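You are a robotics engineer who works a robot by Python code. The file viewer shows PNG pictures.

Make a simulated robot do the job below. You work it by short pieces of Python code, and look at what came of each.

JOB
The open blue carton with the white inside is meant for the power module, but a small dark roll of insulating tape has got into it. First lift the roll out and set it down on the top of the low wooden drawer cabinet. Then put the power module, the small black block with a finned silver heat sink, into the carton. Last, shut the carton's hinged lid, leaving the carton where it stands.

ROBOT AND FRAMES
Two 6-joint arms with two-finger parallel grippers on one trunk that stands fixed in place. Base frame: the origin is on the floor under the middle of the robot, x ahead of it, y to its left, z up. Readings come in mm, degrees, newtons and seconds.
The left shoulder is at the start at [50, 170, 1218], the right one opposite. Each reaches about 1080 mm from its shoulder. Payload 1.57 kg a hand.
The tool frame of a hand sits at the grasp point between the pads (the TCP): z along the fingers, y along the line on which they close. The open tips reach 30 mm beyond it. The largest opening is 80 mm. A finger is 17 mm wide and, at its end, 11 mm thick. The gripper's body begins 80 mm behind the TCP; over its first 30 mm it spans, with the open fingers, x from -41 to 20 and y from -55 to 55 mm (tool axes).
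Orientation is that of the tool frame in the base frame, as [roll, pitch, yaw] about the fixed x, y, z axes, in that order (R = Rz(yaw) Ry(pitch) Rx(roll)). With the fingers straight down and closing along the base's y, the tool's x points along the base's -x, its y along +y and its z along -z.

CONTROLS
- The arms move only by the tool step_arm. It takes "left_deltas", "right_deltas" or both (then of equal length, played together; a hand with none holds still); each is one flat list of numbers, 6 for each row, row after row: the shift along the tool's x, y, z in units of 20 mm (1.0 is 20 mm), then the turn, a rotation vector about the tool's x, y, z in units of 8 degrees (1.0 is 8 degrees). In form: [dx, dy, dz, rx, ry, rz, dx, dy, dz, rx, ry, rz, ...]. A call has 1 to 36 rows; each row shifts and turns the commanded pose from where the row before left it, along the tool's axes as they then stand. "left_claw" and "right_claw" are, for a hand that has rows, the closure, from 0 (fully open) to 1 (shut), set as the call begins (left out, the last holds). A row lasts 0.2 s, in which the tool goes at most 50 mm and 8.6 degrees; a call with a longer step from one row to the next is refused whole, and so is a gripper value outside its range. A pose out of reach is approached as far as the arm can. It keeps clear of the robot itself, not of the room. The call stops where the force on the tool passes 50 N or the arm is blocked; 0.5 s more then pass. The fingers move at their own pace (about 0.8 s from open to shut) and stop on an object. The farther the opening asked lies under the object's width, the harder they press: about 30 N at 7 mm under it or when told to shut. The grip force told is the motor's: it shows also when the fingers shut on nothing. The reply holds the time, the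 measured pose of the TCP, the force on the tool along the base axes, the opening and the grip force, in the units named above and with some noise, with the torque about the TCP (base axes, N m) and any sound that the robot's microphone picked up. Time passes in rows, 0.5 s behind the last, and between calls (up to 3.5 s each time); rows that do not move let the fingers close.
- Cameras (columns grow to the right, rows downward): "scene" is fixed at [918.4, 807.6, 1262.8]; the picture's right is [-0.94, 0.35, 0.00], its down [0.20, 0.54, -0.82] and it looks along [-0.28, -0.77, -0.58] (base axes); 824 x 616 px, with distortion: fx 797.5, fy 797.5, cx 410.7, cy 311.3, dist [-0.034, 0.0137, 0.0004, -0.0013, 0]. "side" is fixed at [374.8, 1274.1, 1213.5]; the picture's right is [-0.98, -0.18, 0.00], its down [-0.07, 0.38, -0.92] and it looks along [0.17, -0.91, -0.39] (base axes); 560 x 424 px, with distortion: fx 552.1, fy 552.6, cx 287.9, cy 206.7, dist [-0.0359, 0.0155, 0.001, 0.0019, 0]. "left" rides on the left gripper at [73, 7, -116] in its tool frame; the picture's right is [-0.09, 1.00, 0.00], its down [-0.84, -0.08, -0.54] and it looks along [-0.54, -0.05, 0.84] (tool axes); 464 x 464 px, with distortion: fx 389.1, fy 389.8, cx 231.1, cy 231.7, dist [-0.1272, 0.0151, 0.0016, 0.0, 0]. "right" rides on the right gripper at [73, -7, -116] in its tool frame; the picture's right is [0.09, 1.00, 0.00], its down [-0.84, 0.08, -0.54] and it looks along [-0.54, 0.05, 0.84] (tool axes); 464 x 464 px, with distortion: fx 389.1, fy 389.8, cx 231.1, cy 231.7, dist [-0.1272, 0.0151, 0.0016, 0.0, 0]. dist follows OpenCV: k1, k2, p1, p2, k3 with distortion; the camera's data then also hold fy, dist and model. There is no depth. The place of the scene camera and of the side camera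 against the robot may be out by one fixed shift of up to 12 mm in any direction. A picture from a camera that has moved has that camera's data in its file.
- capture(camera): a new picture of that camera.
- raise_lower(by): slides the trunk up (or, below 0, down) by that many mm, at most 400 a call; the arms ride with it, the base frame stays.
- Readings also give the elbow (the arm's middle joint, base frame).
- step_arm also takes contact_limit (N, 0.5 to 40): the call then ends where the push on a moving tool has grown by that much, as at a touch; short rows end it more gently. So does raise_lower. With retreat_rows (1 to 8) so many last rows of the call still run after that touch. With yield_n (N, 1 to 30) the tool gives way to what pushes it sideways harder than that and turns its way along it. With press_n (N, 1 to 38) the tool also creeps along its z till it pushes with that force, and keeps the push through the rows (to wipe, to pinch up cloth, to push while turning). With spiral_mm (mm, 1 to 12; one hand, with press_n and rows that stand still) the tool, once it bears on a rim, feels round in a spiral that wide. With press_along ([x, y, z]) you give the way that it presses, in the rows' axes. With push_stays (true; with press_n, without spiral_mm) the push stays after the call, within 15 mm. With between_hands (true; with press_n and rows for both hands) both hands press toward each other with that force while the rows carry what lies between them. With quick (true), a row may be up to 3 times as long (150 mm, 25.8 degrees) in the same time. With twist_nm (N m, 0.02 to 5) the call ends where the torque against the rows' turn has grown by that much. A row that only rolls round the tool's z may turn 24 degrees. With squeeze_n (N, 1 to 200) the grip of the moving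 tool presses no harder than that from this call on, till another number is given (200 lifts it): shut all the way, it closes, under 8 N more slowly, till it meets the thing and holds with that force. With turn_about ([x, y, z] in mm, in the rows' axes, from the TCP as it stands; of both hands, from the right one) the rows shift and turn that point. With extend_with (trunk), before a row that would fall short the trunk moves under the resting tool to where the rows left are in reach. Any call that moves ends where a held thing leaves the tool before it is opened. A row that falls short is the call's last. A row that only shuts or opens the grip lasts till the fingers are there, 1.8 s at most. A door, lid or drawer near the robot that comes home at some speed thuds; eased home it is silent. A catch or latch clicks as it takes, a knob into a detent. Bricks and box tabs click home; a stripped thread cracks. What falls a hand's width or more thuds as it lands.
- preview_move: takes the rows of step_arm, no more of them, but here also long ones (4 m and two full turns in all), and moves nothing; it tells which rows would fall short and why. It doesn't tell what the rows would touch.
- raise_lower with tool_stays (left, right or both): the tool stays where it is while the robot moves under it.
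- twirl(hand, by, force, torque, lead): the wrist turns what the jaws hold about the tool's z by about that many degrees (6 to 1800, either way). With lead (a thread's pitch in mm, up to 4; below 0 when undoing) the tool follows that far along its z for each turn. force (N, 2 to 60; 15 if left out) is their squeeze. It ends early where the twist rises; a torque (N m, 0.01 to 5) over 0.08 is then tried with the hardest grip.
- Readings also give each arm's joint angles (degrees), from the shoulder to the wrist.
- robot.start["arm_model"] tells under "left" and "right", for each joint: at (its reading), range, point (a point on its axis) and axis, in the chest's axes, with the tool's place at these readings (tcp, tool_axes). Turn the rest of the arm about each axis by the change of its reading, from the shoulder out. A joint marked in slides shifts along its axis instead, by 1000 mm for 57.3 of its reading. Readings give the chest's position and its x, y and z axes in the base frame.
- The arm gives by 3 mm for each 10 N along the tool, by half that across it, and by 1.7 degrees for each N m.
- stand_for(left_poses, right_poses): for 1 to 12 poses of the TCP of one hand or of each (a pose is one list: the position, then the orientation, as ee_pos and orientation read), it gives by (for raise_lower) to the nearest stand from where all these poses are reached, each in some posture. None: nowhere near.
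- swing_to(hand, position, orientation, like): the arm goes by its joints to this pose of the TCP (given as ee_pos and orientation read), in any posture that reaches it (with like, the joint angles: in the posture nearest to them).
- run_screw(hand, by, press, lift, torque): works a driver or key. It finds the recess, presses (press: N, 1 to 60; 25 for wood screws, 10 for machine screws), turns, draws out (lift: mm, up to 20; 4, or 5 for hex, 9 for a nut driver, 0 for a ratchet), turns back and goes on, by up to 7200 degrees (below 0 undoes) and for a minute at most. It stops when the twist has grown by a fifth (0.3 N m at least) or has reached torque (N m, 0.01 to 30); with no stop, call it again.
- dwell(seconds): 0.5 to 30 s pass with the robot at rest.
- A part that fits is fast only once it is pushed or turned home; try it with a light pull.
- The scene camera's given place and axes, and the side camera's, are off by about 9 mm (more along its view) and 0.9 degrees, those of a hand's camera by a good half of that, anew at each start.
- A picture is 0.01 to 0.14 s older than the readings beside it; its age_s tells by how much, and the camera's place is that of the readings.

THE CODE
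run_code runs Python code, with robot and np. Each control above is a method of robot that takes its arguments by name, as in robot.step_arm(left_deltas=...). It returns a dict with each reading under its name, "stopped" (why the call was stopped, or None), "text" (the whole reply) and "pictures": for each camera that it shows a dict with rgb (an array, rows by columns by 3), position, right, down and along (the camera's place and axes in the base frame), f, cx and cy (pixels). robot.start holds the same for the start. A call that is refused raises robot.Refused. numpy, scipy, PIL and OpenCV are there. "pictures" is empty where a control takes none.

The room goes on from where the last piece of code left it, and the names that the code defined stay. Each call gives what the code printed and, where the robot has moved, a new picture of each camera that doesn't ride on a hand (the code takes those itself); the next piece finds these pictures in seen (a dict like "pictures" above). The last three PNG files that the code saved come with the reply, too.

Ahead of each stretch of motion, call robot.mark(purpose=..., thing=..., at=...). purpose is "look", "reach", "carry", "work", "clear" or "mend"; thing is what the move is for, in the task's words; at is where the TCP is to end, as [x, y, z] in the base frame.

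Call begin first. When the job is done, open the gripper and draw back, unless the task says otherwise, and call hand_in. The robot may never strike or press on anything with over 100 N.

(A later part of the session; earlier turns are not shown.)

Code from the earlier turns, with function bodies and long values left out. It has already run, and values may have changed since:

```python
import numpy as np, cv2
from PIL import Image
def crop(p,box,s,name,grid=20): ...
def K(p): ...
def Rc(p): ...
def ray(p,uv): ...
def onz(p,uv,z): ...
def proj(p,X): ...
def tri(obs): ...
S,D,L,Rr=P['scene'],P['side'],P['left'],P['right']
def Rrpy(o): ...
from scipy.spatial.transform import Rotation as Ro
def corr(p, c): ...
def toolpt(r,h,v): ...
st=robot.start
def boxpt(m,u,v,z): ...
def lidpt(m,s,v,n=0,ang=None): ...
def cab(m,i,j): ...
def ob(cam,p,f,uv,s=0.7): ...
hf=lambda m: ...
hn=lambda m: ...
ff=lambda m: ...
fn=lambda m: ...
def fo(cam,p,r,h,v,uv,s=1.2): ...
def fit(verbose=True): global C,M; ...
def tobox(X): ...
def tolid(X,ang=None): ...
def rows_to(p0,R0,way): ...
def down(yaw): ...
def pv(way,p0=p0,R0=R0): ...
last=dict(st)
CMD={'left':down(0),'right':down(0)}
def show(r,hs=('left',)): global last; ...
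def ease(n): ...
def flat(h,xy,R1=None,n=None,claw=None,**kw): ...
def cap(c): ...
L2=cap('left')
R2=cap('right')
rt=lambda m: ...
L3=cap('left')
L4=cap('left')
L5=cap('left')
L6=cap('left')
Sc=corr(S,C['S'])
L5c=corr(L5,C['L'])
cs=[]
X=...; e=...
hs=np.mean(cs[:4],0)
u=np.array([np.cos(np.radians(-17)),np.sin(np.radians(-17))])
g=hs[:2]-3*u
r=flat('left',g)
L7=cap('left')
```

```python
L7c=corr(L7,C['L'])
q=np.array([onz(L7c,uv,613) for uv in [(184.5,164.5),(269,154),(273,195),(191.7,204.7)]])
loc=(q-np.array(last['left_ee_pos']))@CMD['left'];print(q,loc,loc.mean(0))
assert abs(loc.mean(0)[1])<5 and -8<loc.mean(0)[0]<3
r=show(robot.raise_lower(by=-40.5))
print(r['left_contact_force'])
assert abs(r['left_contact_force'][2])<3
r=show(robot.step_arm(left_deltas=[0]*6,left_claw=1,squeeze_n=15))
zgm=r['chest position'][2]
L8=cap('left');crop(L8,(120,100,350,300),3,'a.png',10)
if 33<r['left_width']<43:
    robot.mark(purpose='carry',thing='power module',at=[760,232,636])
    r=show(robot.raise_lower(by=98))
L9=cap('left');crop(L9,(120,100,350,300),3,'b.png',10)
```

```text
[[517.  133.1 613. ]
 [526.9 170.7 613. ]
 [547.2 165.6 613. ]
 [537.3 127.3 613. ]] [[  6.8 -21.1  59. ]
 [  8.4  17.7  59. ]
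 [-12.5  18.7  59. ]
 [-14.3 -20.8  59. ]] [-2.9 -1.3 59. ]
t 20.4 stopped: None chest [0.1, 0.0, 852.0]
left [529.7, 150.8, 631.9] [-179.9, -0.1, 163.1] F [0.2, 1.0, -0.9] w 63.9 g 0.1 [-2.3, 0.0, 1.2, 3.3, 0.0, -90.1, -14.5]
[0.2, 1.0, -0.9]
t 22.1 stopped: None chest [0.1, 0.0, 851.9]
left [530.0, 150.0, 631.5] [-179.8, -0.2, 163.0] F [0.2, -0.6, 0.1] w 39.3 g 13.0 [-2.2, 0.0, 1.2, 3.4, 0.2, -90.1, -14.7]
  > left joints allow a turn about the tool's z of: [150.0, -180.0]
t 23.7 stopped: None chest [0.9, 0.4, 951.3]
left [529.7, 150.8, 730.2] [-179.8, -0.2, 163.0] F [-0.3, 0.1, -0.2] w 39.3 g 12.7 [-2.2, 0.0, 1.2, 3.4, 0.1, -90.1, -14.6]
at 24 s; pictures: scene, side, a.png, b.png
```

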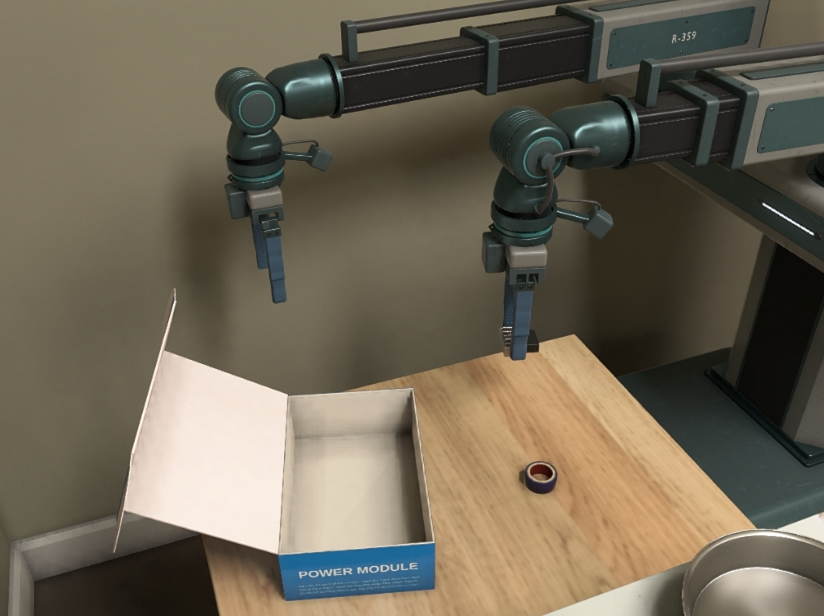

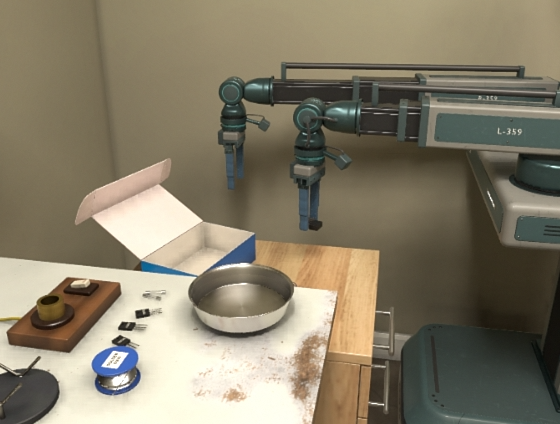

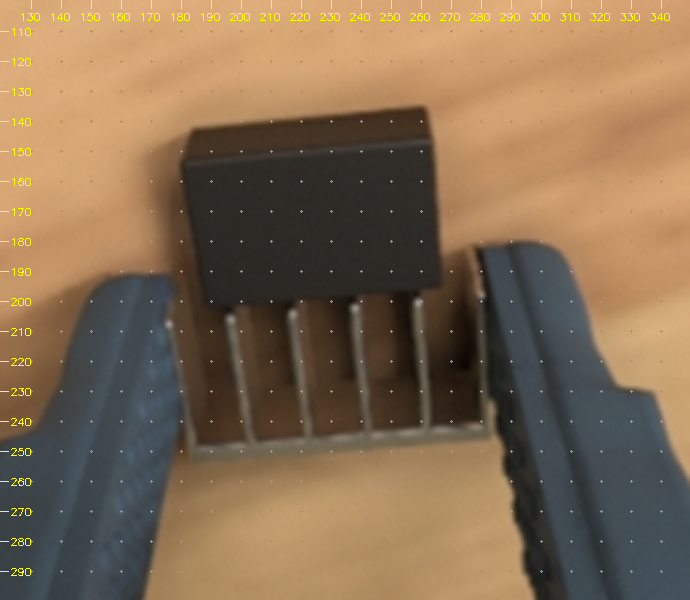

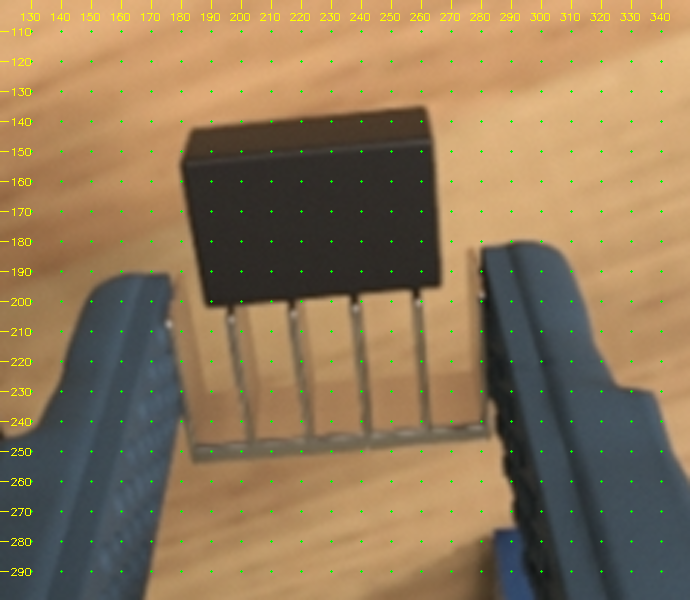

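```python
r=flat('left',boxpt(M,-68,0,0)[:2])
L10=cap('left')
assert abs(r['left_width']-39.3)<1
r=show(robot.raise_lower(by=-88))
r=show(robot.raise_lower(by=-10,contact_limit=2.5))
L11=cap('left');crop(L10,(0,0,464,464),2,'a.png');crop(L11,(120,100,350,300),3,'b.png',10)
```

```text
t 26.2 stopped: None chest [1.3, 0.5, 951.3]
left [760.7, 232.8, 729.7] [-179.8, -0.2, 163.0] F [-1.0, -0.5, 0.1] w 39.3 g 13.1 [5.1, 0.0, 7.9, 9.9, 0.1, -90.2, -22.0]
  > left joints allow a turn about the tool's z of: [150.0, -190.0]
t 27.8 stopped: None chest [1.8, -0.2, 862.8]
left [760.3, 231.8, 641.9] [-179.8, -0.1, 163.0] F [0.4, -0.6, -0.9] w 39.3 g 13.0 [5.1, 0.0, 7.9, 9.9, 0.1, -90.1, -21.9]
t 29.0 stopped: the force on the tool changed by as much as was asked; the commanded pose is now the measured one chest [0.1, 0.5, 856.7]
left [760.8, 232.9, 635.6] [-179.8, -0.2, 163.0] F [-0.5, -0.2, 0.3] w 39.3 g 12.8 [5.1, 0.0, 8.0, 10.0, 0.1, -90.1, -21.9]
  > stopped: the force on the tool changed by as much as was asked; the commanded pose is now the measured one
at 29 s; pictures: scene, side, a.png, b.png
```

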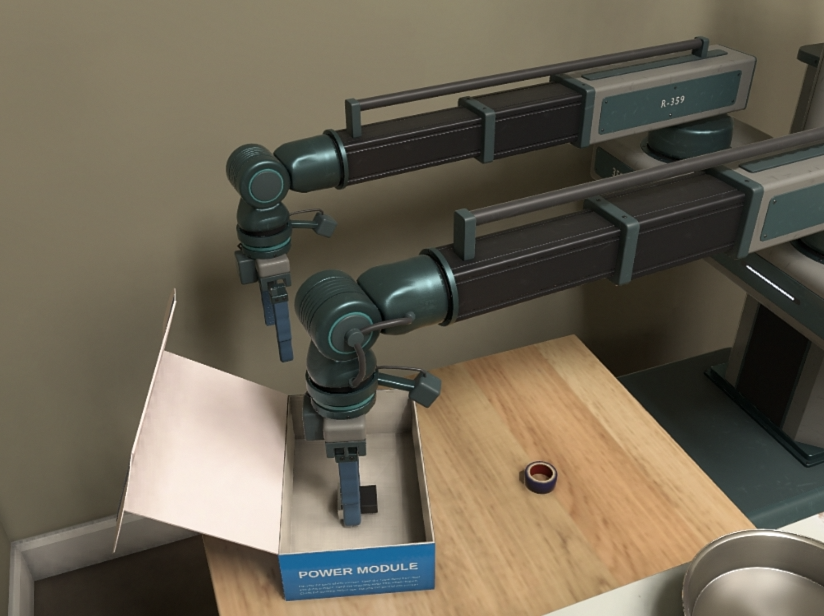

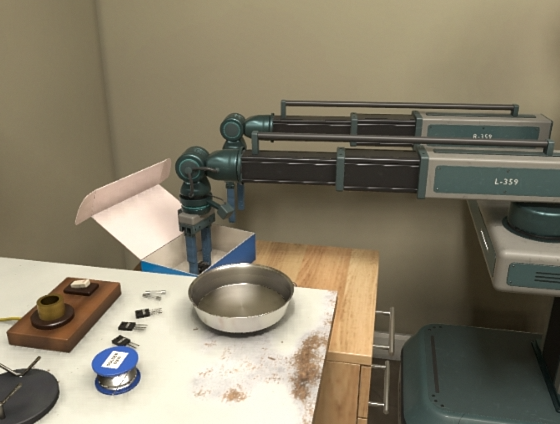

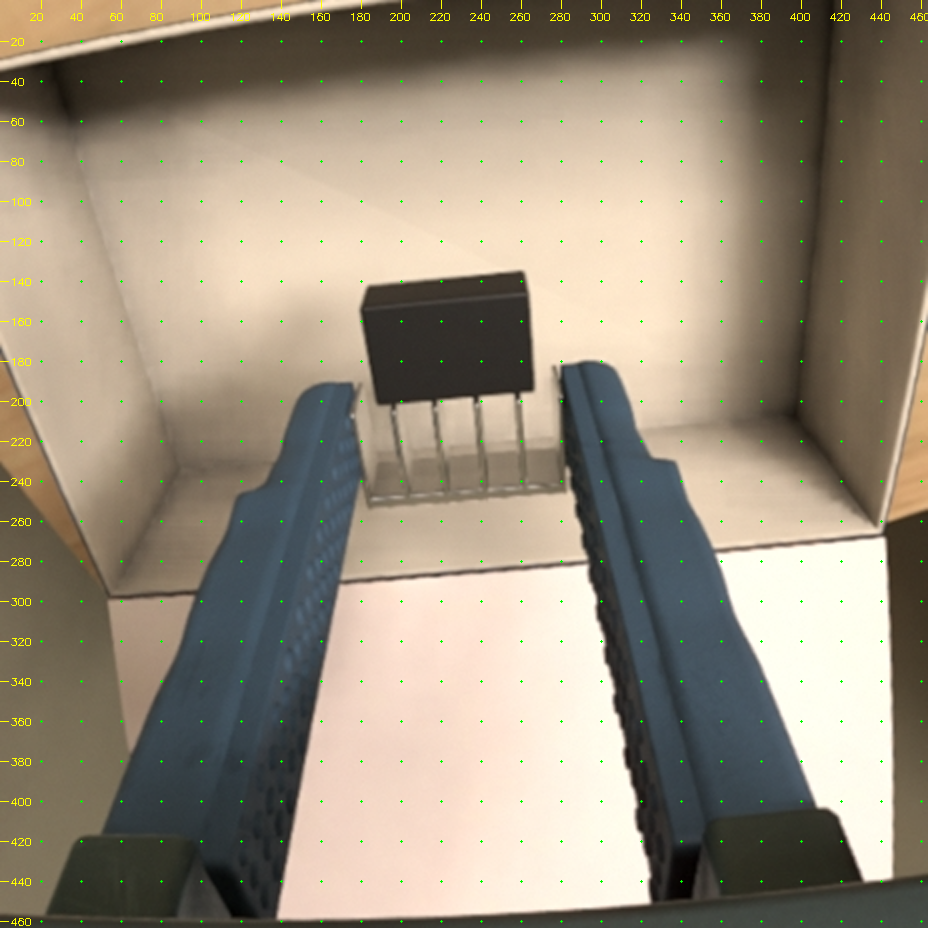

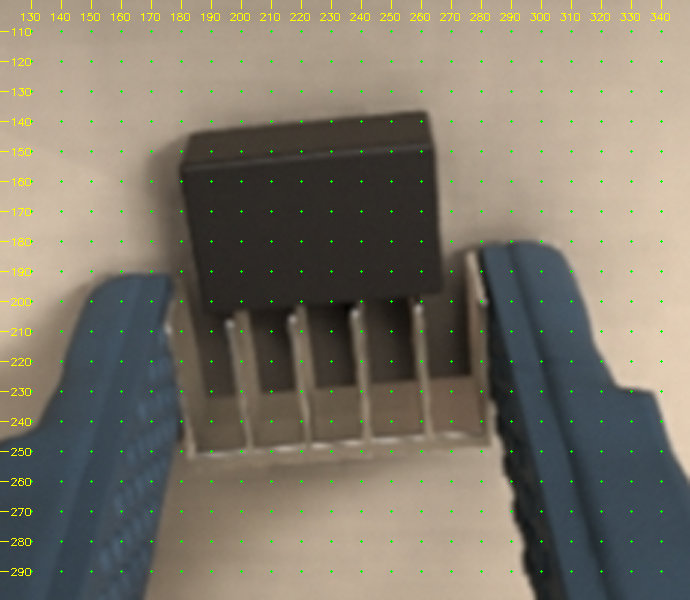

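```python
ob('L',L10,hf,(53.5,299),1.5);ob('L',L10,hn,(442,267),1.5)
ob('L',L3,rt,(234.5,223.5),1.5)
ob('L',L5,lambda m:boxpt(m,-m['Db'],m['Lb']/2,m['z0']),(405.5,276.5),1.5)
fit(False)
RB=Ro.from_euler('z',M['yaw'],degrees=True).as_matrix();OB=np.array([M['hx'],M['hy'],M['zt']])
HL=M['Lb']/2
def lidR(th):
    t=np.radians(th);return np.array([[-np.cos(t),0,np.sin(t)],[0,1,0],[np.sin(t),0,np.cos(t)]]).T  # cols s,v,n
def lidcloud():
    pl=[(s,v,0) for s in np.arange(0,147,3) for v in np.r_[np.arange(-HL,-50,2),np.arange(-50,HL,15)]]
    fl=[]
    for n in np.arange(0,70,3):
        vmax=np.interp(n,[0,15,40,61,68],[160,162,155,142,112])
        for v in np.r_[np.arange(-vmax,-60,3),np.arange(-60,vmax,15)]: fl.append((146+15*n/68,v,-n))
    return np.array(pl),np.array(fl)
PL,FL=lidcloud()
BX=np.array([(u,-HL,w) for u in np.arange(-144,1,3) for w in np.arange(0,-70,-3)]+[(u,v,0) for u in (0,-144) for v in np.arange(-HL,HL,3)])
def handboxes(g):
    b={}
    for nm,s in (('outer',-1),('inner',1)):
        b[nm]=[((-8.5,8.5),sorted((s*g/2,s*(g/2+11))),(-10,30)),((-9,9),sorted((s*g/2,s*(g/2+19))),(-80,-10))]
    b['body']=[((-41,20),(-55,55),(-110,-80)),((-45,45),(-50,50),(-180,-110)),((40,100),(-30,20),(-150,-100))]
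    return b
def sdist(pts,boxes):
    d=[]
    for bx in boxes:
        a=np.array(bx,float);q=np.abs(pts-a.mean(1))-(a[:,1]-a[:,0])/2
        d.append((np.linalg.norm(np.maximum(q,0),axis=1)+np.minimum(q.max(1),0)).min())
    return min(d)
def forkpose(th,ww,g,s0,dep,al,gap=0,roll=0):
    LR=lidR(th);es,ev,en=LR.T
    def mk(tau):
        a=np.radians(al);zt=np.array([np.sin(tau)*np.sin(a),np.sin(tau)*np.cos(a),-np.cos(tau)])
        y1=-(en-zt*(en@zt));y1/=np.linalg.norm(y1)
        y2=np.cross(zt,es);y2/=np.linalg.norm(y2);y2*=np.sign(y2@y1)
        y=y1+y2;y/=np.linalg.norm(y)
        R=np.array([np.cross(y,zt),y,zt]).T@Ro.from_euler('z',roll,degrees=True).as_matrix()
        # outer pad: lowest n among pad points that lie over the lid
        pad=np.array([(x,0,-z) for x in (-8,8) for z in np.arange(0,70,.25)])@R.T
        over=pad[pad[:,1]+dep>=0]
        A=es*s0+ev*(-HL+dep)+en*(1.5+gap-(over@en).min())
        return A-R@np.array([0,-g/2,30]),R
    lo,hi=np.radians(10),np.radians(89)
    for _ in range(25):
        m=(lo+hi)/2;p,R=mk(m)
        if (p-220*R[:,2])[2]>ww: lo=m
        else: hi=m
    return p,R
def toW(p,R): return OB+RB@p,RB@R
def ikR(p,R):
    w=p-220*R[:,2];psi=np.arctan2(w[1]+170,w[0]-50);rr=np.hypot(w[1]+170,w[0]-50)
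    A=Ro.from_euler('z',-psi).as_matrix()@R@down(0).T
    a,b,c=Ro.from_matrix(A).as_euler('XYZ',degrees=True)
    return np.array([-np.degrees(psi),rr,a,-90-b,-c])
def clear(p,R,th,g):
    hb=handboxes(g);o={}
    for n,c in (('lid',PL@lidR(th).T),('flap',FL@lidR(th).T),('box',BX)):
        q=(c-p)@R
        o[n]=[round(sdist(q,hb[k])) for k in ('outer','inner','body')]
    return o
print(ikR(np.array(st['right_ee_pos']),down(0)))
ww=200;G=36
for th in [150,135,120,105,90,75,60,45,30,20,15,10,5,0]:
    p,R=forkpose(th,ww,G,115,np.interp(th,[0,10,30,90,150],[18,18,30,28,18]),np.interp(th,[0,90,150],[0,0,8]))
    pw,Rw=toW(p,R)
    print(th,pw,ikR(pw,Rw),clear(p,R,th,G),'inner tip svn',lidR(th).T@(p+R@[0,G/2,30]))
```

```text
{'hx': (825.2, 0.6), 'hy': (214.0, 0.6), 'yaw': (-16.0, 0.2), 'Lb': (225.3, 0.8), 'Db': (144.2, 0.6), 'zt': (669.2, 1.3), 'z0': (600.1, 1.6), 'ang': (149.4, 0.5), 'Ll': (146.2, 0.9), 'rx': (755.6, 0.7), 'ry': (233.6, 0.6), 'rh': (20.2, 1.2), 'cx0': (372.9, 2.4), 'cx1': (918.1, 1.3), 'cy0': (42.4, 1.7), 'cy1': (460.1, 1.9), 'cyaw': (-0.4, 0.2), 'tip': (29.7, 1.0)}
S [9.87, -1.75, -2.26, 0.82, 0.27, 0.81]
D [3.87, 3.18, 9.54, 0.47, 0.15, -0.2]
L [0.49, -6.47, 7.72, 0.22, -0.01, 0.17]
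R [0.2, 2.91, -1.85, -0.36, 0.53, 0.48]
cost 34.8840955071049
[ -6.5 719.3  -0.  -90.    6.5]
150 [886.2  82.9 744. ] [ -6.6 767.6  51.2 -65.3 -14.2] {'lid': [1, 15, 82], 'flap': [10, 22, 22], 'box': [108, 106, 130]} inner tip svn [112.8 -74.9 -15.9]
135 [865.5  86.4 767.5] [ -5.8 746.2  59.5 -65.5 -32.8] {'lid': [1, 22, 80], 'flap': [3, 14, 24], 'box': [107, 107, 139]} inner tip svn [113. -78. -22.]
120 [839.3  92.6 784.5] [ -5.7 723.4  65.1 -66.4 -50.3] {'lid': [1, 27, 78], 'flap': [-1, 9, 26], 'box': [107, 109, 142]} inner tip svn [113.6 -80.7 -26.8]
105 [809.5 100.8 793.6] [ -6.1 699.6  68.2 -67.4 -66.6] {'lid': [1, 31, 76], 'flap': [-3, 6, 26], 'box': [107, 111, 144]} inner tip svn [114.3 -82.8 -30.8]
90 [778.2 110.1 794.4] [ -6.9 676.   68.6 -68.5 -81.8] {'lid': [2, 34, 74], 'flap': [2, 3, 26], 'box': [107, 110, 144]} inner tip svn [115.  -84.6 -34.5]
75 [750.  117.3 787.5] [ -8.  650.   66.3 -67.8 -95.6] {'lid': [2, 31, 73], 'flap': [7, 0, 27], 'box': [107, 95, 145]} inner tip svn [115.6 -87.6 -34.2]
60 [724.9 123.6 774.5] [  -9.4  628.5   62.2  -67.2 -108.5] {'lid': [1, 27, 73], 'flap': [13, -4, 30], 'box': [97, 74, 136]} inner tip svn [116.5 -91.4 -33.3]
45 [704.3 128.6 756.5] [ -11.   613.5   56.2  -67.  -120.4] {'lid': [2, 22, 75], 'flap': [17, -5, 34], 'box': [82, 50, 129]} inner tip svn [117.5 -96.2 -31.4]
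30 [689.8 132.3 734.7] [ -12.9  607.    48.6  -67.5 -131. ] {'lid': [2, 16, 79], 'flap': [21, -3, 40], 'box': [62, 24, 123]} inner tip svn [ 118.5 -101.6  -28.2]
20 [682.2 128.1 718.8] [ -13.7  605.3   42.8  -68.8 -138. ] {'lid': [1, 18, 87], 'flap': [22, 4, 52], 'box': [45, 11, 121]} inner tip svn [ 118.5 -111.7  -25.3]
15 [679.7 125.8 710.6] [ -14.3  606.3   39.7  -69.6 -141.3] {'lid': [2, 19, 91], 'flap': [22, 8, 58], 'box': [36, 8, 118]} inner tip svn [ 118.3 -116.6  -23.7]
10 [678.2 123.5 702.3] [ -14.8  608.9   36.4  -70.5 -144.8] {'lid': [2, 20, 96], 'flap': [23, 12, 65], 'box': [27, 8, 115]} inner tip svn [ 117.7 -121.5  -22. ]
5 [678.5 123.9 694. ] [ -15.7  614.6   32.9  -71.5 -148.2] {'lid': [2, 20, 98], 'flap': [23, 17, 70], 'box': [21, 10, 108]} inner tip svn [ 116.6 -123.2  -20.2]
0 [679.8 124.4 685.8] [ -16.6  622.2   29.2  -72.7 -151.9] {'lid': [1, 20, 101], 'flap': [23, 22, 75], 'box': [16, 12, 101]} inner tip svn [ 115.  -124.6  -18.4]
at 29 s; pictures: none, as the robot has not moved
```

```python
from scipy.interpolate import PchipInterpolator as PI
ww=195;G=34
fs=PI([0,15,45,75,105,130,150],[112,106,94,95,96,98,103])
fd=PI([0,8,22,60,90,150],[17,18,28,24,22,18])
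fa=PI([0,20,50,90,125,150],[0,-4,-8,0,9,8])
def FP(th,gap=0,dv=0):
    p,R=forkpose(th,ww,G,float(fs(th)),float(fd(th)),float(fa(th)),gap)
    return p+[0,dv,0],R
for th in [149.4,140,130,120,105,90,75,60,45,30,20,15,10,5,0]:
    p,R=FP(th);pw,Rw=toW(p,R)
    print(th,pw,ikR(pw,Rw),clear(p,R,th,G),'inner tip',lidR(th).T@(p+R@[0,G/2,30]))
print('lid resting on the inner finger:')
for th in [90,75,60,45,30,20,15]:
    p,R=FP(th)
    for t2 in np.arange(th,-1,-1.):
        c=clear(p,R,t2,G)
        if min(c['lid'][1:]+c['flap'])<=1: break
    print(th,t2,c)
print('insertion')
for dv in (0,-10,-20,-30,-40,-60,-80,-100):
    for dz in (0,35,70):
        p,R=FP(149.4,5,dv);p=p+[0,0,dz];pw,Rw=toW(p,R)
        if dz==0 or dv<=-60: print(dv,dz,pw,ikR(pw,Rw),clear(p,R,149.4,G),'wrist',pw-220*Rw[:,2])
R2c=corr(R2,C['R']);Rcc=corr(Rr,C['R']);print('wall',onz(Rcc,(131,50),0),onz(Rcc,(134,178),0),onz(Rcc,(300,192),0))
```

```text
149.4 [875.9  85.5 738.1] [ -6.9 757.8  50.8 -65.1 -14.5] {'lid': [1, 14, 80], 'flap': [21, 32, 19], 'box': [96, 93, 127]} inner tip [100.6 -75.8 -14. ]
140 [862.2  87.7 750. ] [ -6.8 738.5  54.5 -63.4 -25. ] {'lid': [1, 17, 78], 'flap': [20, 31, 20], 'box': [93, 91, 130]} inner tip [ 97.8 -77.6 -17. ]
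130 [846.8  90.8 760.5] [ -6.8 719.8  57.8 -62.3 -36.1] {'lid': [1, 19, 76], 'flap': [18, 29, 20], 'box': [90, 90, 133]} inner tip [ 95.9 -79.4 -19.9]
120 [830.6  94.2 768.7] [ -6.9 703.   60.5 -61.9 -47.1] {'lid': [1, 22, 75], 'flap': [16, 26, 20], 'box': [89, 90, 135]} inner tip [ 95.1 -81.3 -22.6]
105 [804.6  99.2 776.2] [ -6.7 688.2  63.8 -65.1 -64.2] {'lid': [1, 27, 72], 'flap': [12, 21, 22], 'box': [88, 91, 142]} inner tip [ 94.9 -85.7 -27.7]
90 [777.7 104.7 776.6] [ -6.9 676.8  64.8 -69.1 -80.5] {'lid': [2, 32, 70], 'flap': [10, 17, 23], 'box': [88, 90, 148]} inner tip [ 95.4 -90.6 -32.5]
75 [756.3 109.3 770.5] [ -7.3 669.7  63.5 -72.5 -95.7] {'lid': [2, 28, 70], 'flap': [18, 13, 26], 'box': [87, 76, 143]} inner tip [ 96.2 -95.4 -31.7]
60 [737.6 113.8 759.2] [  -8.   664.4   60.4  -75.2 -110. ] {'lid': [2, 23, 72], 'flap': [31, 14, 30], 'box': [79, 58, 137]} inner tip [  96.5 -100.   -30. ]
45 [721.9 119.2 744. ] [  -9.4  654.4   55.6  -75.3 -122.7] {'lid': [2, 19, 74], 'flap': [37, 18, 34], 'box': [67, 37, 129]} inner tip [  96.8 -102.7  -27.9]
30 [706.  125.3 727.6] [ -11.4  637.8   49.6  -73.2 -133.7] {'lid': [2, 15, 79], 'flap': [37, 19, 41], 'box': [54, 18, 120]} inner tip [ 101.4 -104.5  -25.6]
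20 [695.6 128.2 715.3] [ -12.9  627.6   44.6  -72.  -140.4] {'lid': [2, 13, 84], 'flap': [33, 18, 49], 'box': [44, 6, 115]} inner tip [ 106.4 -107.3  -23.7]
15 [690.5 125.5 708.3] [ -13.4  622.8   41.7  -71.8 -143.8] {'lid': [2, 16, 89], 'flap': [31, 20, 56], 'box': [35, 4, 114]} inner tip [ 108.4 -112.8  -22.5]
10 [686.3 122.4 700.9] [ -14.   619.3   38.6  -71.8 -147. ] {'lid': [2, 18, 95], 'flap': [29, 21, 63], 'box': [26, 5, 112]} inner tip [ 109.9 -118.8  -21.2]
5 [683.8 122.2 693.2] [ -14.8  618.8   35.1  -71.8 -150.1] {'lid': [2, 19, 98], 'flap': [28, 23, 69], 'box': [20, 8, 108]} inner tip [ 111.2 -121.5  -19.8]
0 [682.5 122.9 685.2] [ -15.9  620.9   31.3  -72.1 -153.1] {'lid': [2, 19, 101], 'flap': [26, 25, 74], 'box': [15, 11, 101]} inner tip [ 112.  -123.3  -18.3]
lid resting on the inner finger:
90 74.0 {'lid': [26, 0, 73], 'flap': [42, 3, 27], 'box': [88, 90, 148]}
75 61.0 {'lid': [23, 1, 78], 'flap': [49, 7, 34], 'box': [87, 76, 143]}
60 48.0 {'lid': [21, 1, 83], 'flap': [51, 13, 41], 'box': [79, 58, 137]}
45 34.0 {'lid': [19, 0, 88], 'flap': [51, 21, 48], 'box': [67, 37, 129]}
30 21.0 {'lid': [17, 1, 92], 'flap': [45, 23, 55], 'box': [54, 18, 120]}
20 12.0 {'lid': [16, 1, 97], 'flap': [39, 22, 62], 'box': [44, 6, 115]}
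15 5.0 {'lid': [19, 1, 107], 'flap': [40, 25, 74], 'box': [35, 4, 114]}
insertion
0 0 [878.9  85.3 733.6] [ -7.1 762.4  49.2 -65.4 -13.9] {'lid': [5, 8, 76], 'flap': [19, 30, 15], 'box': [96, 92, 125]} wrist [806.6 -76.3 864.2]
-10 0 [876.1  75.7 733.6] [ -6.4 758.6  49.4 -65.9 -14.4] {'lid': [11, 8, 84], 'flap': [20, 31, 23], 'box': [96, 92, 133]} wrist [803.9 -85.9 864.2]
-20 0 [873.4  66.1 733.6] [ -5.7 754.8  49.6 -66.5 -14.9] {'lid': [17, 8, 92], 'flap': [22, 32, 31], 'box': [97, 92, 140]} wrist [801.1 -95.5 864.2]
-30 0 [870.6  56.5 733.6] [ -5.  751.2  49.8 -67.  -15.4] {'lid': [23, 8, 100], 'flap': [25, 32, 39], 'box': [97, 92, 148]} wrist [ 798.4 -105.1  864.2]
-40 0 [867.8  46.9 733.6] [ -4.2 747.6  50.  -67.6 -15.9] {'lid': [29, 8, 108], 'flap': [27, 33, 47], 'box': [99, 93, 156]} wrist [ 795.6 -114.7  864.2]
-60 0 [862.3  27.7 733.6] [ -2.8 741.   50.4 -68.7 -16.9] {'lid': [45, 21, 124], 'flap': [33, 35, 64], 'box': [106, 95, 170]} wrist [ 790.1 -133.9  864.2]
-60 35 [862.3  27.7 768.6] [ -2.8 741.   50.4 -68.7 -16.9] {'lid': [41, 43, 144], 'flap': [16, 25, 83], 'box': [121, 119, 193]} wrist [ 790.1 -133.9  899.2]
-60 70 [862.3  27.7 803.6] [ -2.8 741.   50.4 -68.7 -16.9] {'lid': [56, 71, 165], 'flap': [5, 16, 104], 'box': [143, 147, 216]} wrist [ 790.1 -133.9  934.2]
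-80 0 [856.8   8.5 733.6] [ -1.3 734.8  50.8 -69.8 -17.9] {'lid': [64, 38, 140], 'flap': [42, 37, 80], 'box': [116, 101, 182]} wrist [ 784.6 -153.1  864.2]
-80 35 [856.8   8.5 768.6] [ -1.3 734.8  50.8 -69.8 -17.9] {'lid': [61, 56, 160], 'flap': [22, 27, 99], 'box': [130, 125, 208]} wrist [ 784.6 -153.1  899.2]
-80 70 [856.8   8.5 803.6] [ -1.3 734.8  50.8 -69.8 -17.9] {'lid': [72, 79, 181], 'flap': [18, 20, 120], 'box': [151, 152, 231]} wrist [ 784.6 -153.1  934.2]
-100 0 [851.3 -10.8 733.6] [  0.2 729.   51.1 -71.  -18.9] {'lid': [83, 57, 156], 'flap': [52, 40, 97], 'box': [128, 110, 196]} wrist [ 779.  -172.4  864.2]
-100 35 [851.3 -10.8 768.6] [  0.2 729.   51.1 -71.  -18.9] {'lid': [81, 71, 176], 'flap': [37, 31, 115], 'box': [141, 133, 221]} wrist [ 779.  -172.4  899.2]
-100 70 [851.3 -10.8 803.6] [  0.2 729.   51.1 -71.  -18.9] {'lid': [90, 91, 197], 'flap': [37, 33, 136], 'box': [160, 159, 246]} wrist [ 779.  -172.4  934.2]
wall [ 858.  -336.4    0. ] [1241.6 -338.6    0. ] [1247.4  194.     0. ]
at 29 s; pictures: none, as the robot has not moved
```

```python
def cur(h): return np.array(last[h+'_ee_pos'],float),Rrpy(last[h+'_orientation'])
def level(way,p,R):
    wz=(p-220*R[:,2])[2]
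    return [(np.array([q[0],q[1],wz+220*Q[2,2]]),Q) for q,Q in way]
def blend(p,R,p1,R1,n):
    w0=p-220*R[:,2];w1=p1-220*R1[:,2];w1[2]=w0[2];rv=Ro.from_matrix(R.T@R1).as_rotvec();o=[]
    for s in ease(n):
        Q=R@Ro.from_rotvec(rv*s).as_matrix();o.append((w0+(w1-w0)*s+220*Q[:,2],Q))
    return o
robot.mark(purpose='clear',thing='power module',at=[760,232,716])
r=show(robot.step_arm(left_deltas=[0]*6,left_claw=0.2))
r=show(robot.raise_lower(by=80),('left','right'))
L12=cap('left');crop(L12,(0,0,464,340),1.5,'a.png',0)
pr,Rr_=cur('right');pl,Rl=cur('left')
pre=toW(*FP(149.4,5,-80))
N=13
wr=blend(pr,Rr_,*pre,N);wl=blend(pl,Rl,np.array([495,190,pl[2]]),Rl,N)
cl=[min(sum(clear(RB.T@(q-OB),RB.T@Q,149.4,80 if i<7 else G).values(),[])) for i,(q,Q) in enumerate(wr)];print(cl)
a=dict(left_deltas=rows_to(pl,Rl,wl),right_deltas=rows_to(pr,Rr_,wr))
t=robot.preview_move(**a)['text'];print(t)
if 'every row is in reach' in t and 'short' not in t and min(cl)>12:
    robot.mark(purpose='reach',thing="carton's hinged lid",at=[float(v) for v in toW(*FP(149.4,5))[0]])
    r=show(robot.step_arm(right_claw=1-G/80,**a),('left','right'))
    print('aim',wr[-1][0],Ro.from_matrix(pre[1]).as_euler('xyz',degrees=True))
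    R3=cap('right');crop(R3,(0,0,464,464),2,'b.png')
```

```text
t 30.0 stopped: None chest [-0.0, 0.5, 856.8]
left [759.3, 232.2, 635.4] [-179.8, -0.2, 163.0] F [-0.6, -0.6, -0.3] w 64.1 g 0.1 [5.0, 0.0, 8.0, 9.9, 0.1, -90.2, -21.9]
  > left joints allow a turn about the tool's z of: [150.0, -190.0]
t 31.5 stopped: None chest [3.2, 0.7, 937.5]
left [760.2, 233.6, 716.5] [-179.8, -0.2, 163.0] F [-0.9, -0.3, 1.1] w 64.1 g 0.1 [5.1, 0.0, 8.0, 10.0, 0.1, -90.2, -21.9]
right [765.9, -90.2, 715.3] [180.0, -0.1, 180.0] F [-0.2, 0.7, 0.3] w 80.1 g 0.0 [-6.4, 0.0, 7.9, 10.4, 0.0, -90.0, 6.4]
[108, 105, 100, 95, 91, 79, 65, 51, 39, 29, 24, 20, 19]
every row is in reach
t 35.0 stopped: None chest [2.8, 0.6, 937.0]
left [495.4, 187.1, 716.1] [-179.8, -0.2, 163.0] F [-0.2, -0.1, -0.5] w 64.1 g 0.0 [2.4, 0.0, 0.4, 2.2, 0.1, -90.2, -19.3]
right [854.9, 8.4, 806.0] [131.3, 26.3, 177.2] F [0.0, -0.4, 0.1] w 34.0 g 0.0 [-1.3, 0.0, 8.3, 10.7, 50.9, -69.8, -17.7]
  > left joints allow a turn about the tool's z of: [150.0, -190.0]
  > right joints allow a turn about the tool's z of: [190.0, -150.0]
aim [856.8   8.5 804.7] [131.5  26.5 177.5]
at 35 s; pictures: scene, side, a.png, b.png
```

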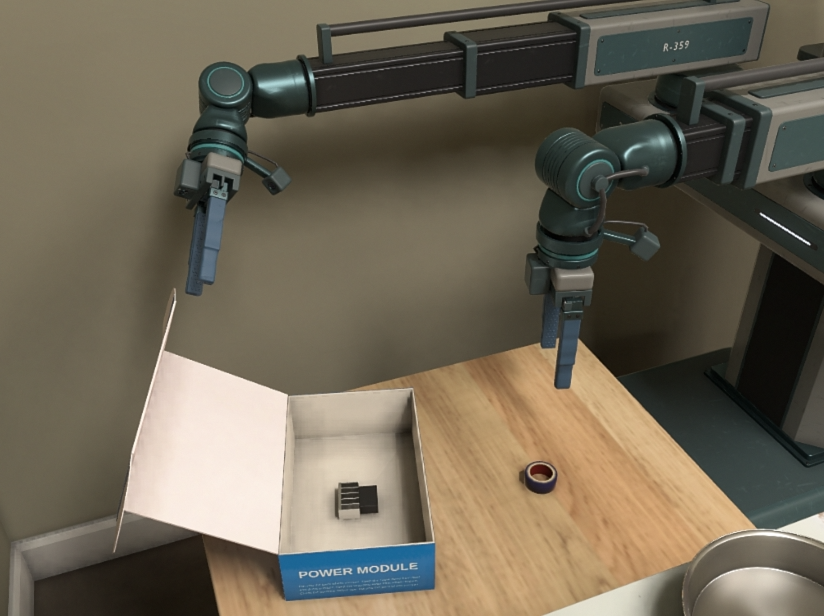

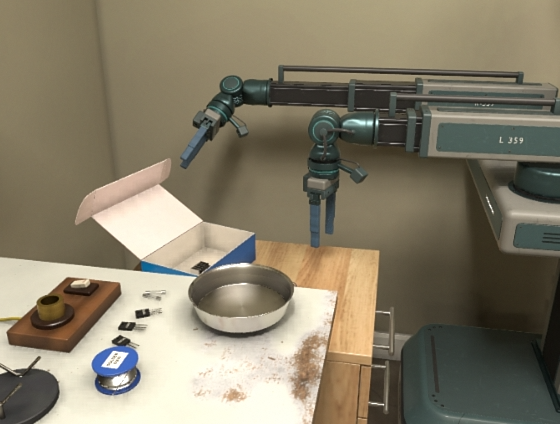

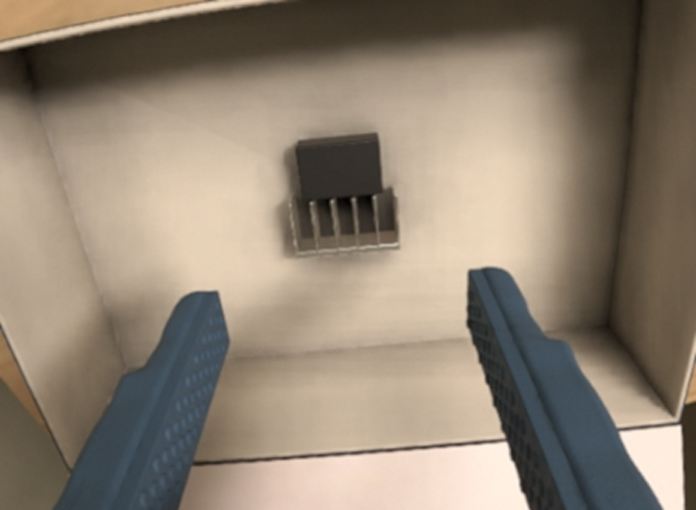

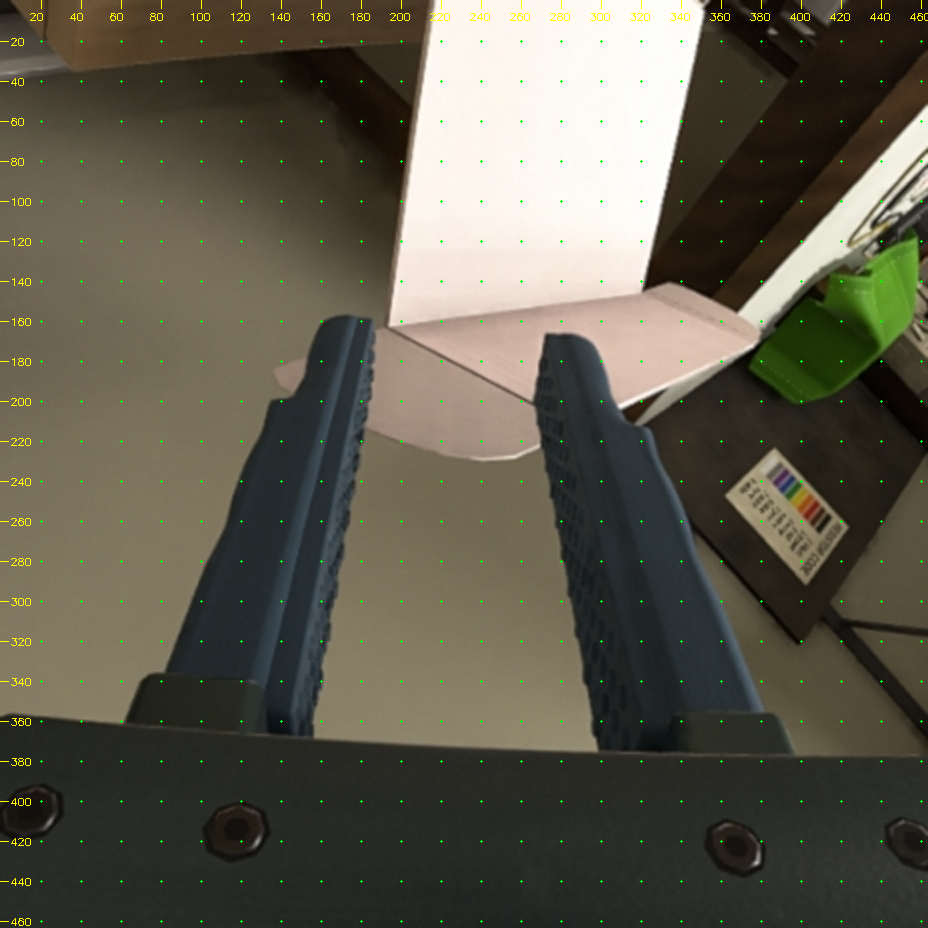

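```python
def overlay(p,cam,th,name,s=2,box=None):
    q=corr(p,C[cam]);im=np.ascontiguousarray(cv2.resize(p['rgb'],None,fx=s,fy=s,interpolation=cv2.INTER_CUBIC))
    def poly(ps,col):
        ps=np.array(ps,float);pts=np.concatenate([np.linspace(a,b,max(2,int(np.linalg.norm(a-b)/6))) for a,b in zip(ps[:-1],ps[1:])])
        W=OB+pts@RB.T;Xc=(W-q['position'])@Rc(q).T;ok=(Xc[:,2]>20)&(np.hypot(Xc[:,0],Xc[:,1])<1.1*Xc[:,2])
        if ok.any():
            for uv in proj(q,W[ok]): cv2.circle(im,(int((uv[0]+.5)*s),int((uv[1]+.5)*s)),1,col,-1)
    Db=M['Db'];H=M['zt']-M['z0']
    poly([(0,-HL,0),(0,HL,0),(-Db,HL,0),(-Db,-HL,0),(0,-HL,0)],(0,255,0))
    poly([(0,-HL,-H),(0,HL,-H),(-Db,HL,-H),(-Db,-HL,-H),(0,-HL,-H)],(255,255,0))
    LR=lidR(th)
    poly(np.array([(0,-HL,0),(146,-HL,0),(146,HL,0),(0,HL,0)])@LR.T,(255,0,0))
    e=[(146+15*n/68,v,-n) for n,v in zip([0,15,40,61,68],[160,162,155,142,112])]
    poly(np.array(e+[(a,-b,c) for a,b,c in e[::-1]]+e[:1])@LR.T,(255,0,255))
    if box: im=im[box[1]*s:box[3]*s,box[0]*s:box[2]*s]
    Image.fromarray(im).save(name)
overlay(R3,'R',149.4,'a.png')
R3c=corr(R3,C['R']);Sc=corr(S,C['S']);Dc=corr(D,C['D'])
X,e=tri([(R3c,(194,162.5)),(Sc,(163.3,350)),(Dc,(158.3,183.5)),(corr(L,C['L']),(149,213.3))]);print(tolid(X),e)
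X,e=tri([(R3c,(136,185)),(corr(Rr,C['R']),(314.5,220.5))]);print('ear tip',tolid(X),e)
```

```text
[ 147.1 -112.5   -0.2] [array([-0.1,  0.9]), array([ 0.4, -0. ]), array([0.2, 0.2]), array([0.2, 0.4])]
ear tip [ 155.1 -160.     0.8] [array([-1.2,  1.1]), array([ 0.7, -0.4])]
at 35 s; pictures: a.png
```

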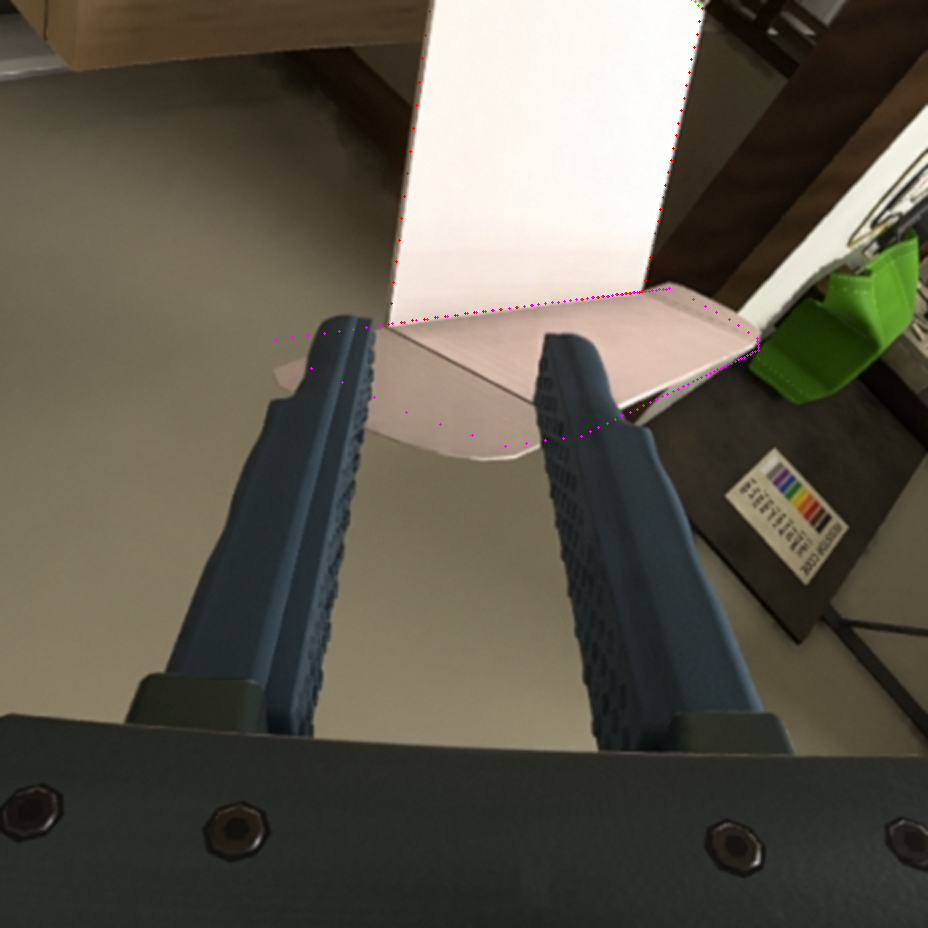

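```python
FL[:,0]+=1+8*np.clip((-FL[:,1]-HL)/48,0,1)
fs=PI([0,15,45,75,105,130,150],[116,111,101,101,102,104,107])
for th in [149.4,130,105,90,75,60,30,20,15,10,0]:
    p,R=FP(th);print(th,clear(p,R,th,G))
pr,Rr_=cur('right');wz=(pr-220*Rr_[:,2])[2];print(wz)
r=show(robot.raise_lower(by=-71.5),('left','right'))
R4=cap('right');overlay(R4,'R',149.4,'a.png')
pr,Rr_=cur('right')
wr=blend(pr,Rr_,*toW(*FP(149.4,5)),7)
cl=[min(sum(clear(RB.T@(q-OB),RB.T@Q,149.4,G).values(),[])) for q,Q in wr];print(cl,(pr-220*Rr_[:,2])[2]-M['zt'])
a=dict(right_deltas=rows_to(pr,Rr_,wr));t=robot.preview_move(**a)['text'];print(t)
if t.startswith('every row') and min(cl)>=3:
    r=show(robot.step_arm(**a),('right',));print('aim',wr[-1][0])
    R5=cap('right');overlay(R5,'R',149.4,'b.png')
```

```text
149.4 {'lid': [1, 14, 81], 'flap': [25, 32, 20], 'box': [99, 98, 128]}
130 {'lid': [1, 20, 78], 'flap': [22, 32, 21], 'box': [96, 96, 134]}
105 {'lid': [1, 28, 75], 'flap': [17, 25, 22], 'box': [94, 97, 143]}
90 {'lid': [1, 32, 74], 'flap': [15, 21, 22], 'box': [93, 95, 148]}
75 {'lid': [2, 28, 73], 'flap': [21, 18, 25], 'box': [93, 81, 145]}
60 {'lid': [2, 23, 75], 'flap': [29, 19, 29], 'box': [84, 63, 139]}
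30 {'lid': [2, 15, 80], 'flap': [32, 22, 40], 'box': [57, 20, 122]}
20 {'lid': [2, 14, 85], 'flap': [29, 22, 48], 'box': [45, 7, 116]}
15 {'lid': [2, 16, 90], 'flap': [27, 23, 55], 'box': [36, 5, 114]}
10 {'lid': [2, 18, 95], 'flap': [26, 25, 62], 'box': [27, 5, 113]}
0 {'lid': [2, 19, 101], 'flap': [23, 26, 74], 'box': [15, 11, 101]}
936.1701586586317
t 36.4 stopped: None chest [0.5, -0.6, 866.0]
left [494.7, 188.5, 644.7] [-179.8, -0.2, 163.0] F [0.2, 0.4, -1.2] w 64.1 g 0.1 [2.4, 0.0, 0.4, 2.2, 0.2, -90.2, -19.2]
right [854.7, 8.6, 735.3] [131.3, 26.3, 177.2] F [-0.5, -0.4, 0.1] w 34.0 g 0.0 [-1.3, 0.0, 8.3, 10.7, 50.9, -69.7, -17.7]
[36, 27, 14, 9, 9, 7, 4] 196.24637010103106
every row is in reach
t 38.2 stopped: None chest [1.7, 0.8, 866.7]
right [882.3, 85.6, 736.3] [131.0, 26.7, 177.2] F [-0.6, 0.0, -0.1] w 34.0 g 0.0 [-7.0, 0.0, 9.3, 11.6, 49.9, -65.1, -14.2]
  > right joints allow a turn about the tool's z of: [180.0, -150.0]
aim [882.   84.1 737. ]
at 38 s; pictures: scene, side, a.png, b.png
```

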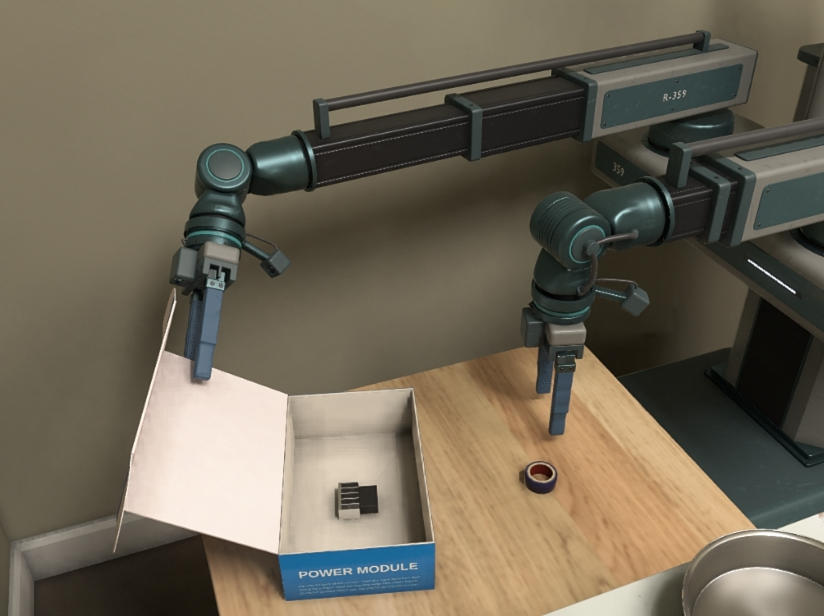

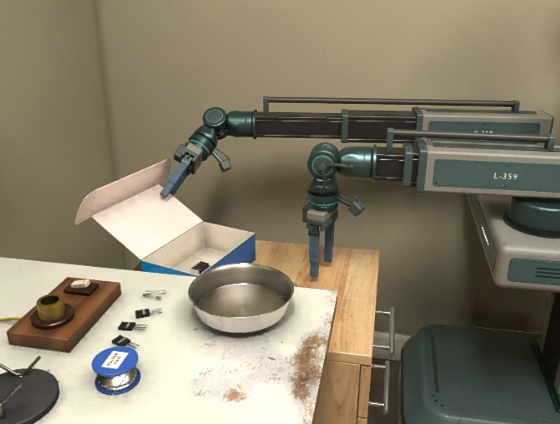

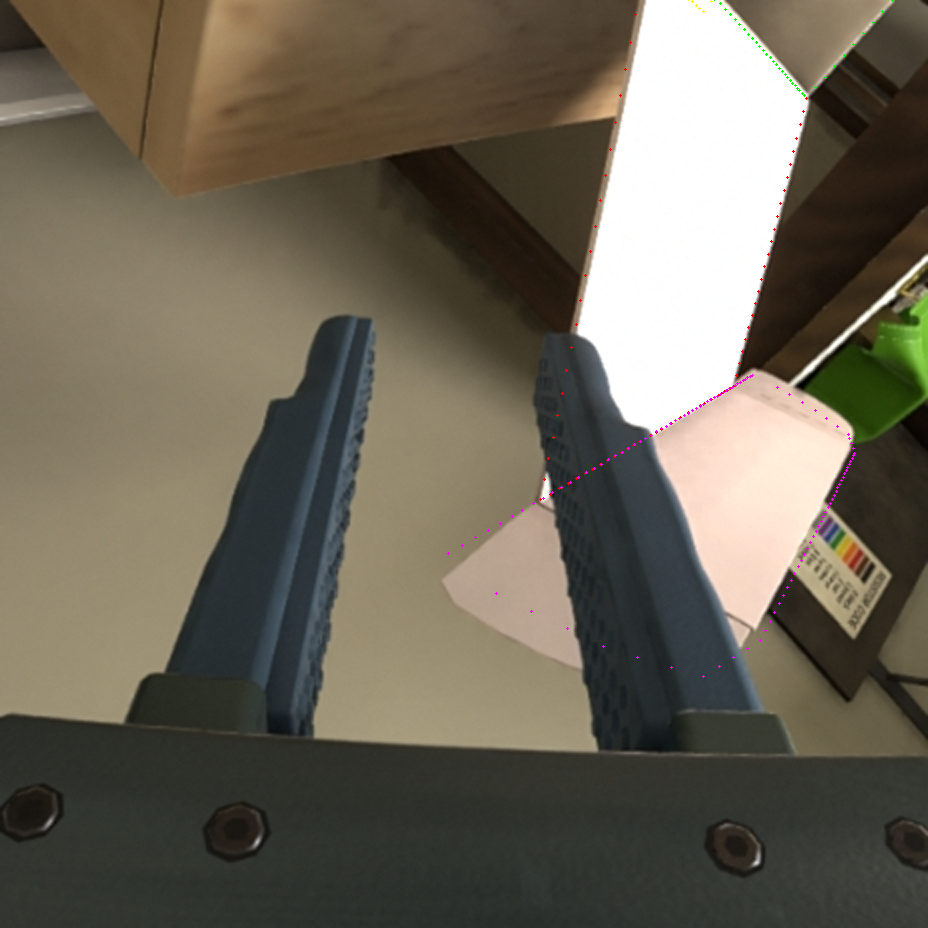

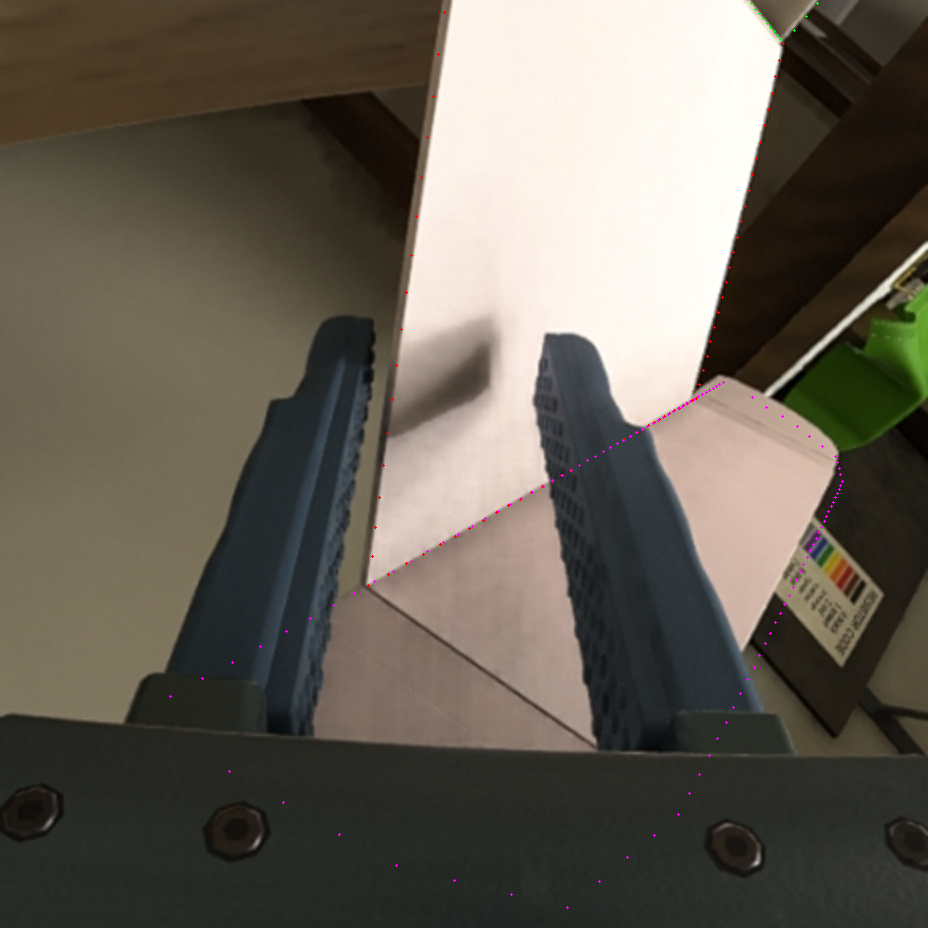

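```python
ww=196
def arc(t0,t1,n,**kw):
    pr,Rr_=cur('right')
    x=np.arange(1,n+1)/n; e=0.5*x+0.5*ease(n)
    way=level([toW(*FP(t0+(t1-t0)*s)) for s in e],pr,Rr_)
    a=dict(right_deltas=rows_to(pr,Rr_,way));t=robot.preview_move(**a)['text'];print(t)
    assert t.startswith('every row')
    r=show(robot.step_arm(**a,**kw),('right',));print('aim',way[-1][0],toW(*FP(t1))[0]);return r
robot.mark(purpose='work',thing="carton's hinged lid",at=[float(v) for v in toW(*FP(0))[0]])
r=arc(150,115,8)
R6=cap('right');overlay(R6,'R',115,'a.png');S6=cap('scene');overlay(S6,'S',115,'b.png',2,(100,220,520,616))
```

```text
every row is in reach
t 40.3 stopped: None chest [1.6, 0.8, 866.7]
right [824.2, 93.1, 776.2] [137.9, 57.2, -160.8] F [0.8, -0.4, 0.6] w 34.0 g 0.0 [-6.5, 0.0, 7.4, 9.6, 63.1, -62.6, -53.5]
  > right joints allow a turn about the tool's z of: [220.0, -110.0]
aim [824.2  94.9 777. ] [824.2  94.9 777. ]
at 40 s; pictures: scene, side, a.png, b.png
```

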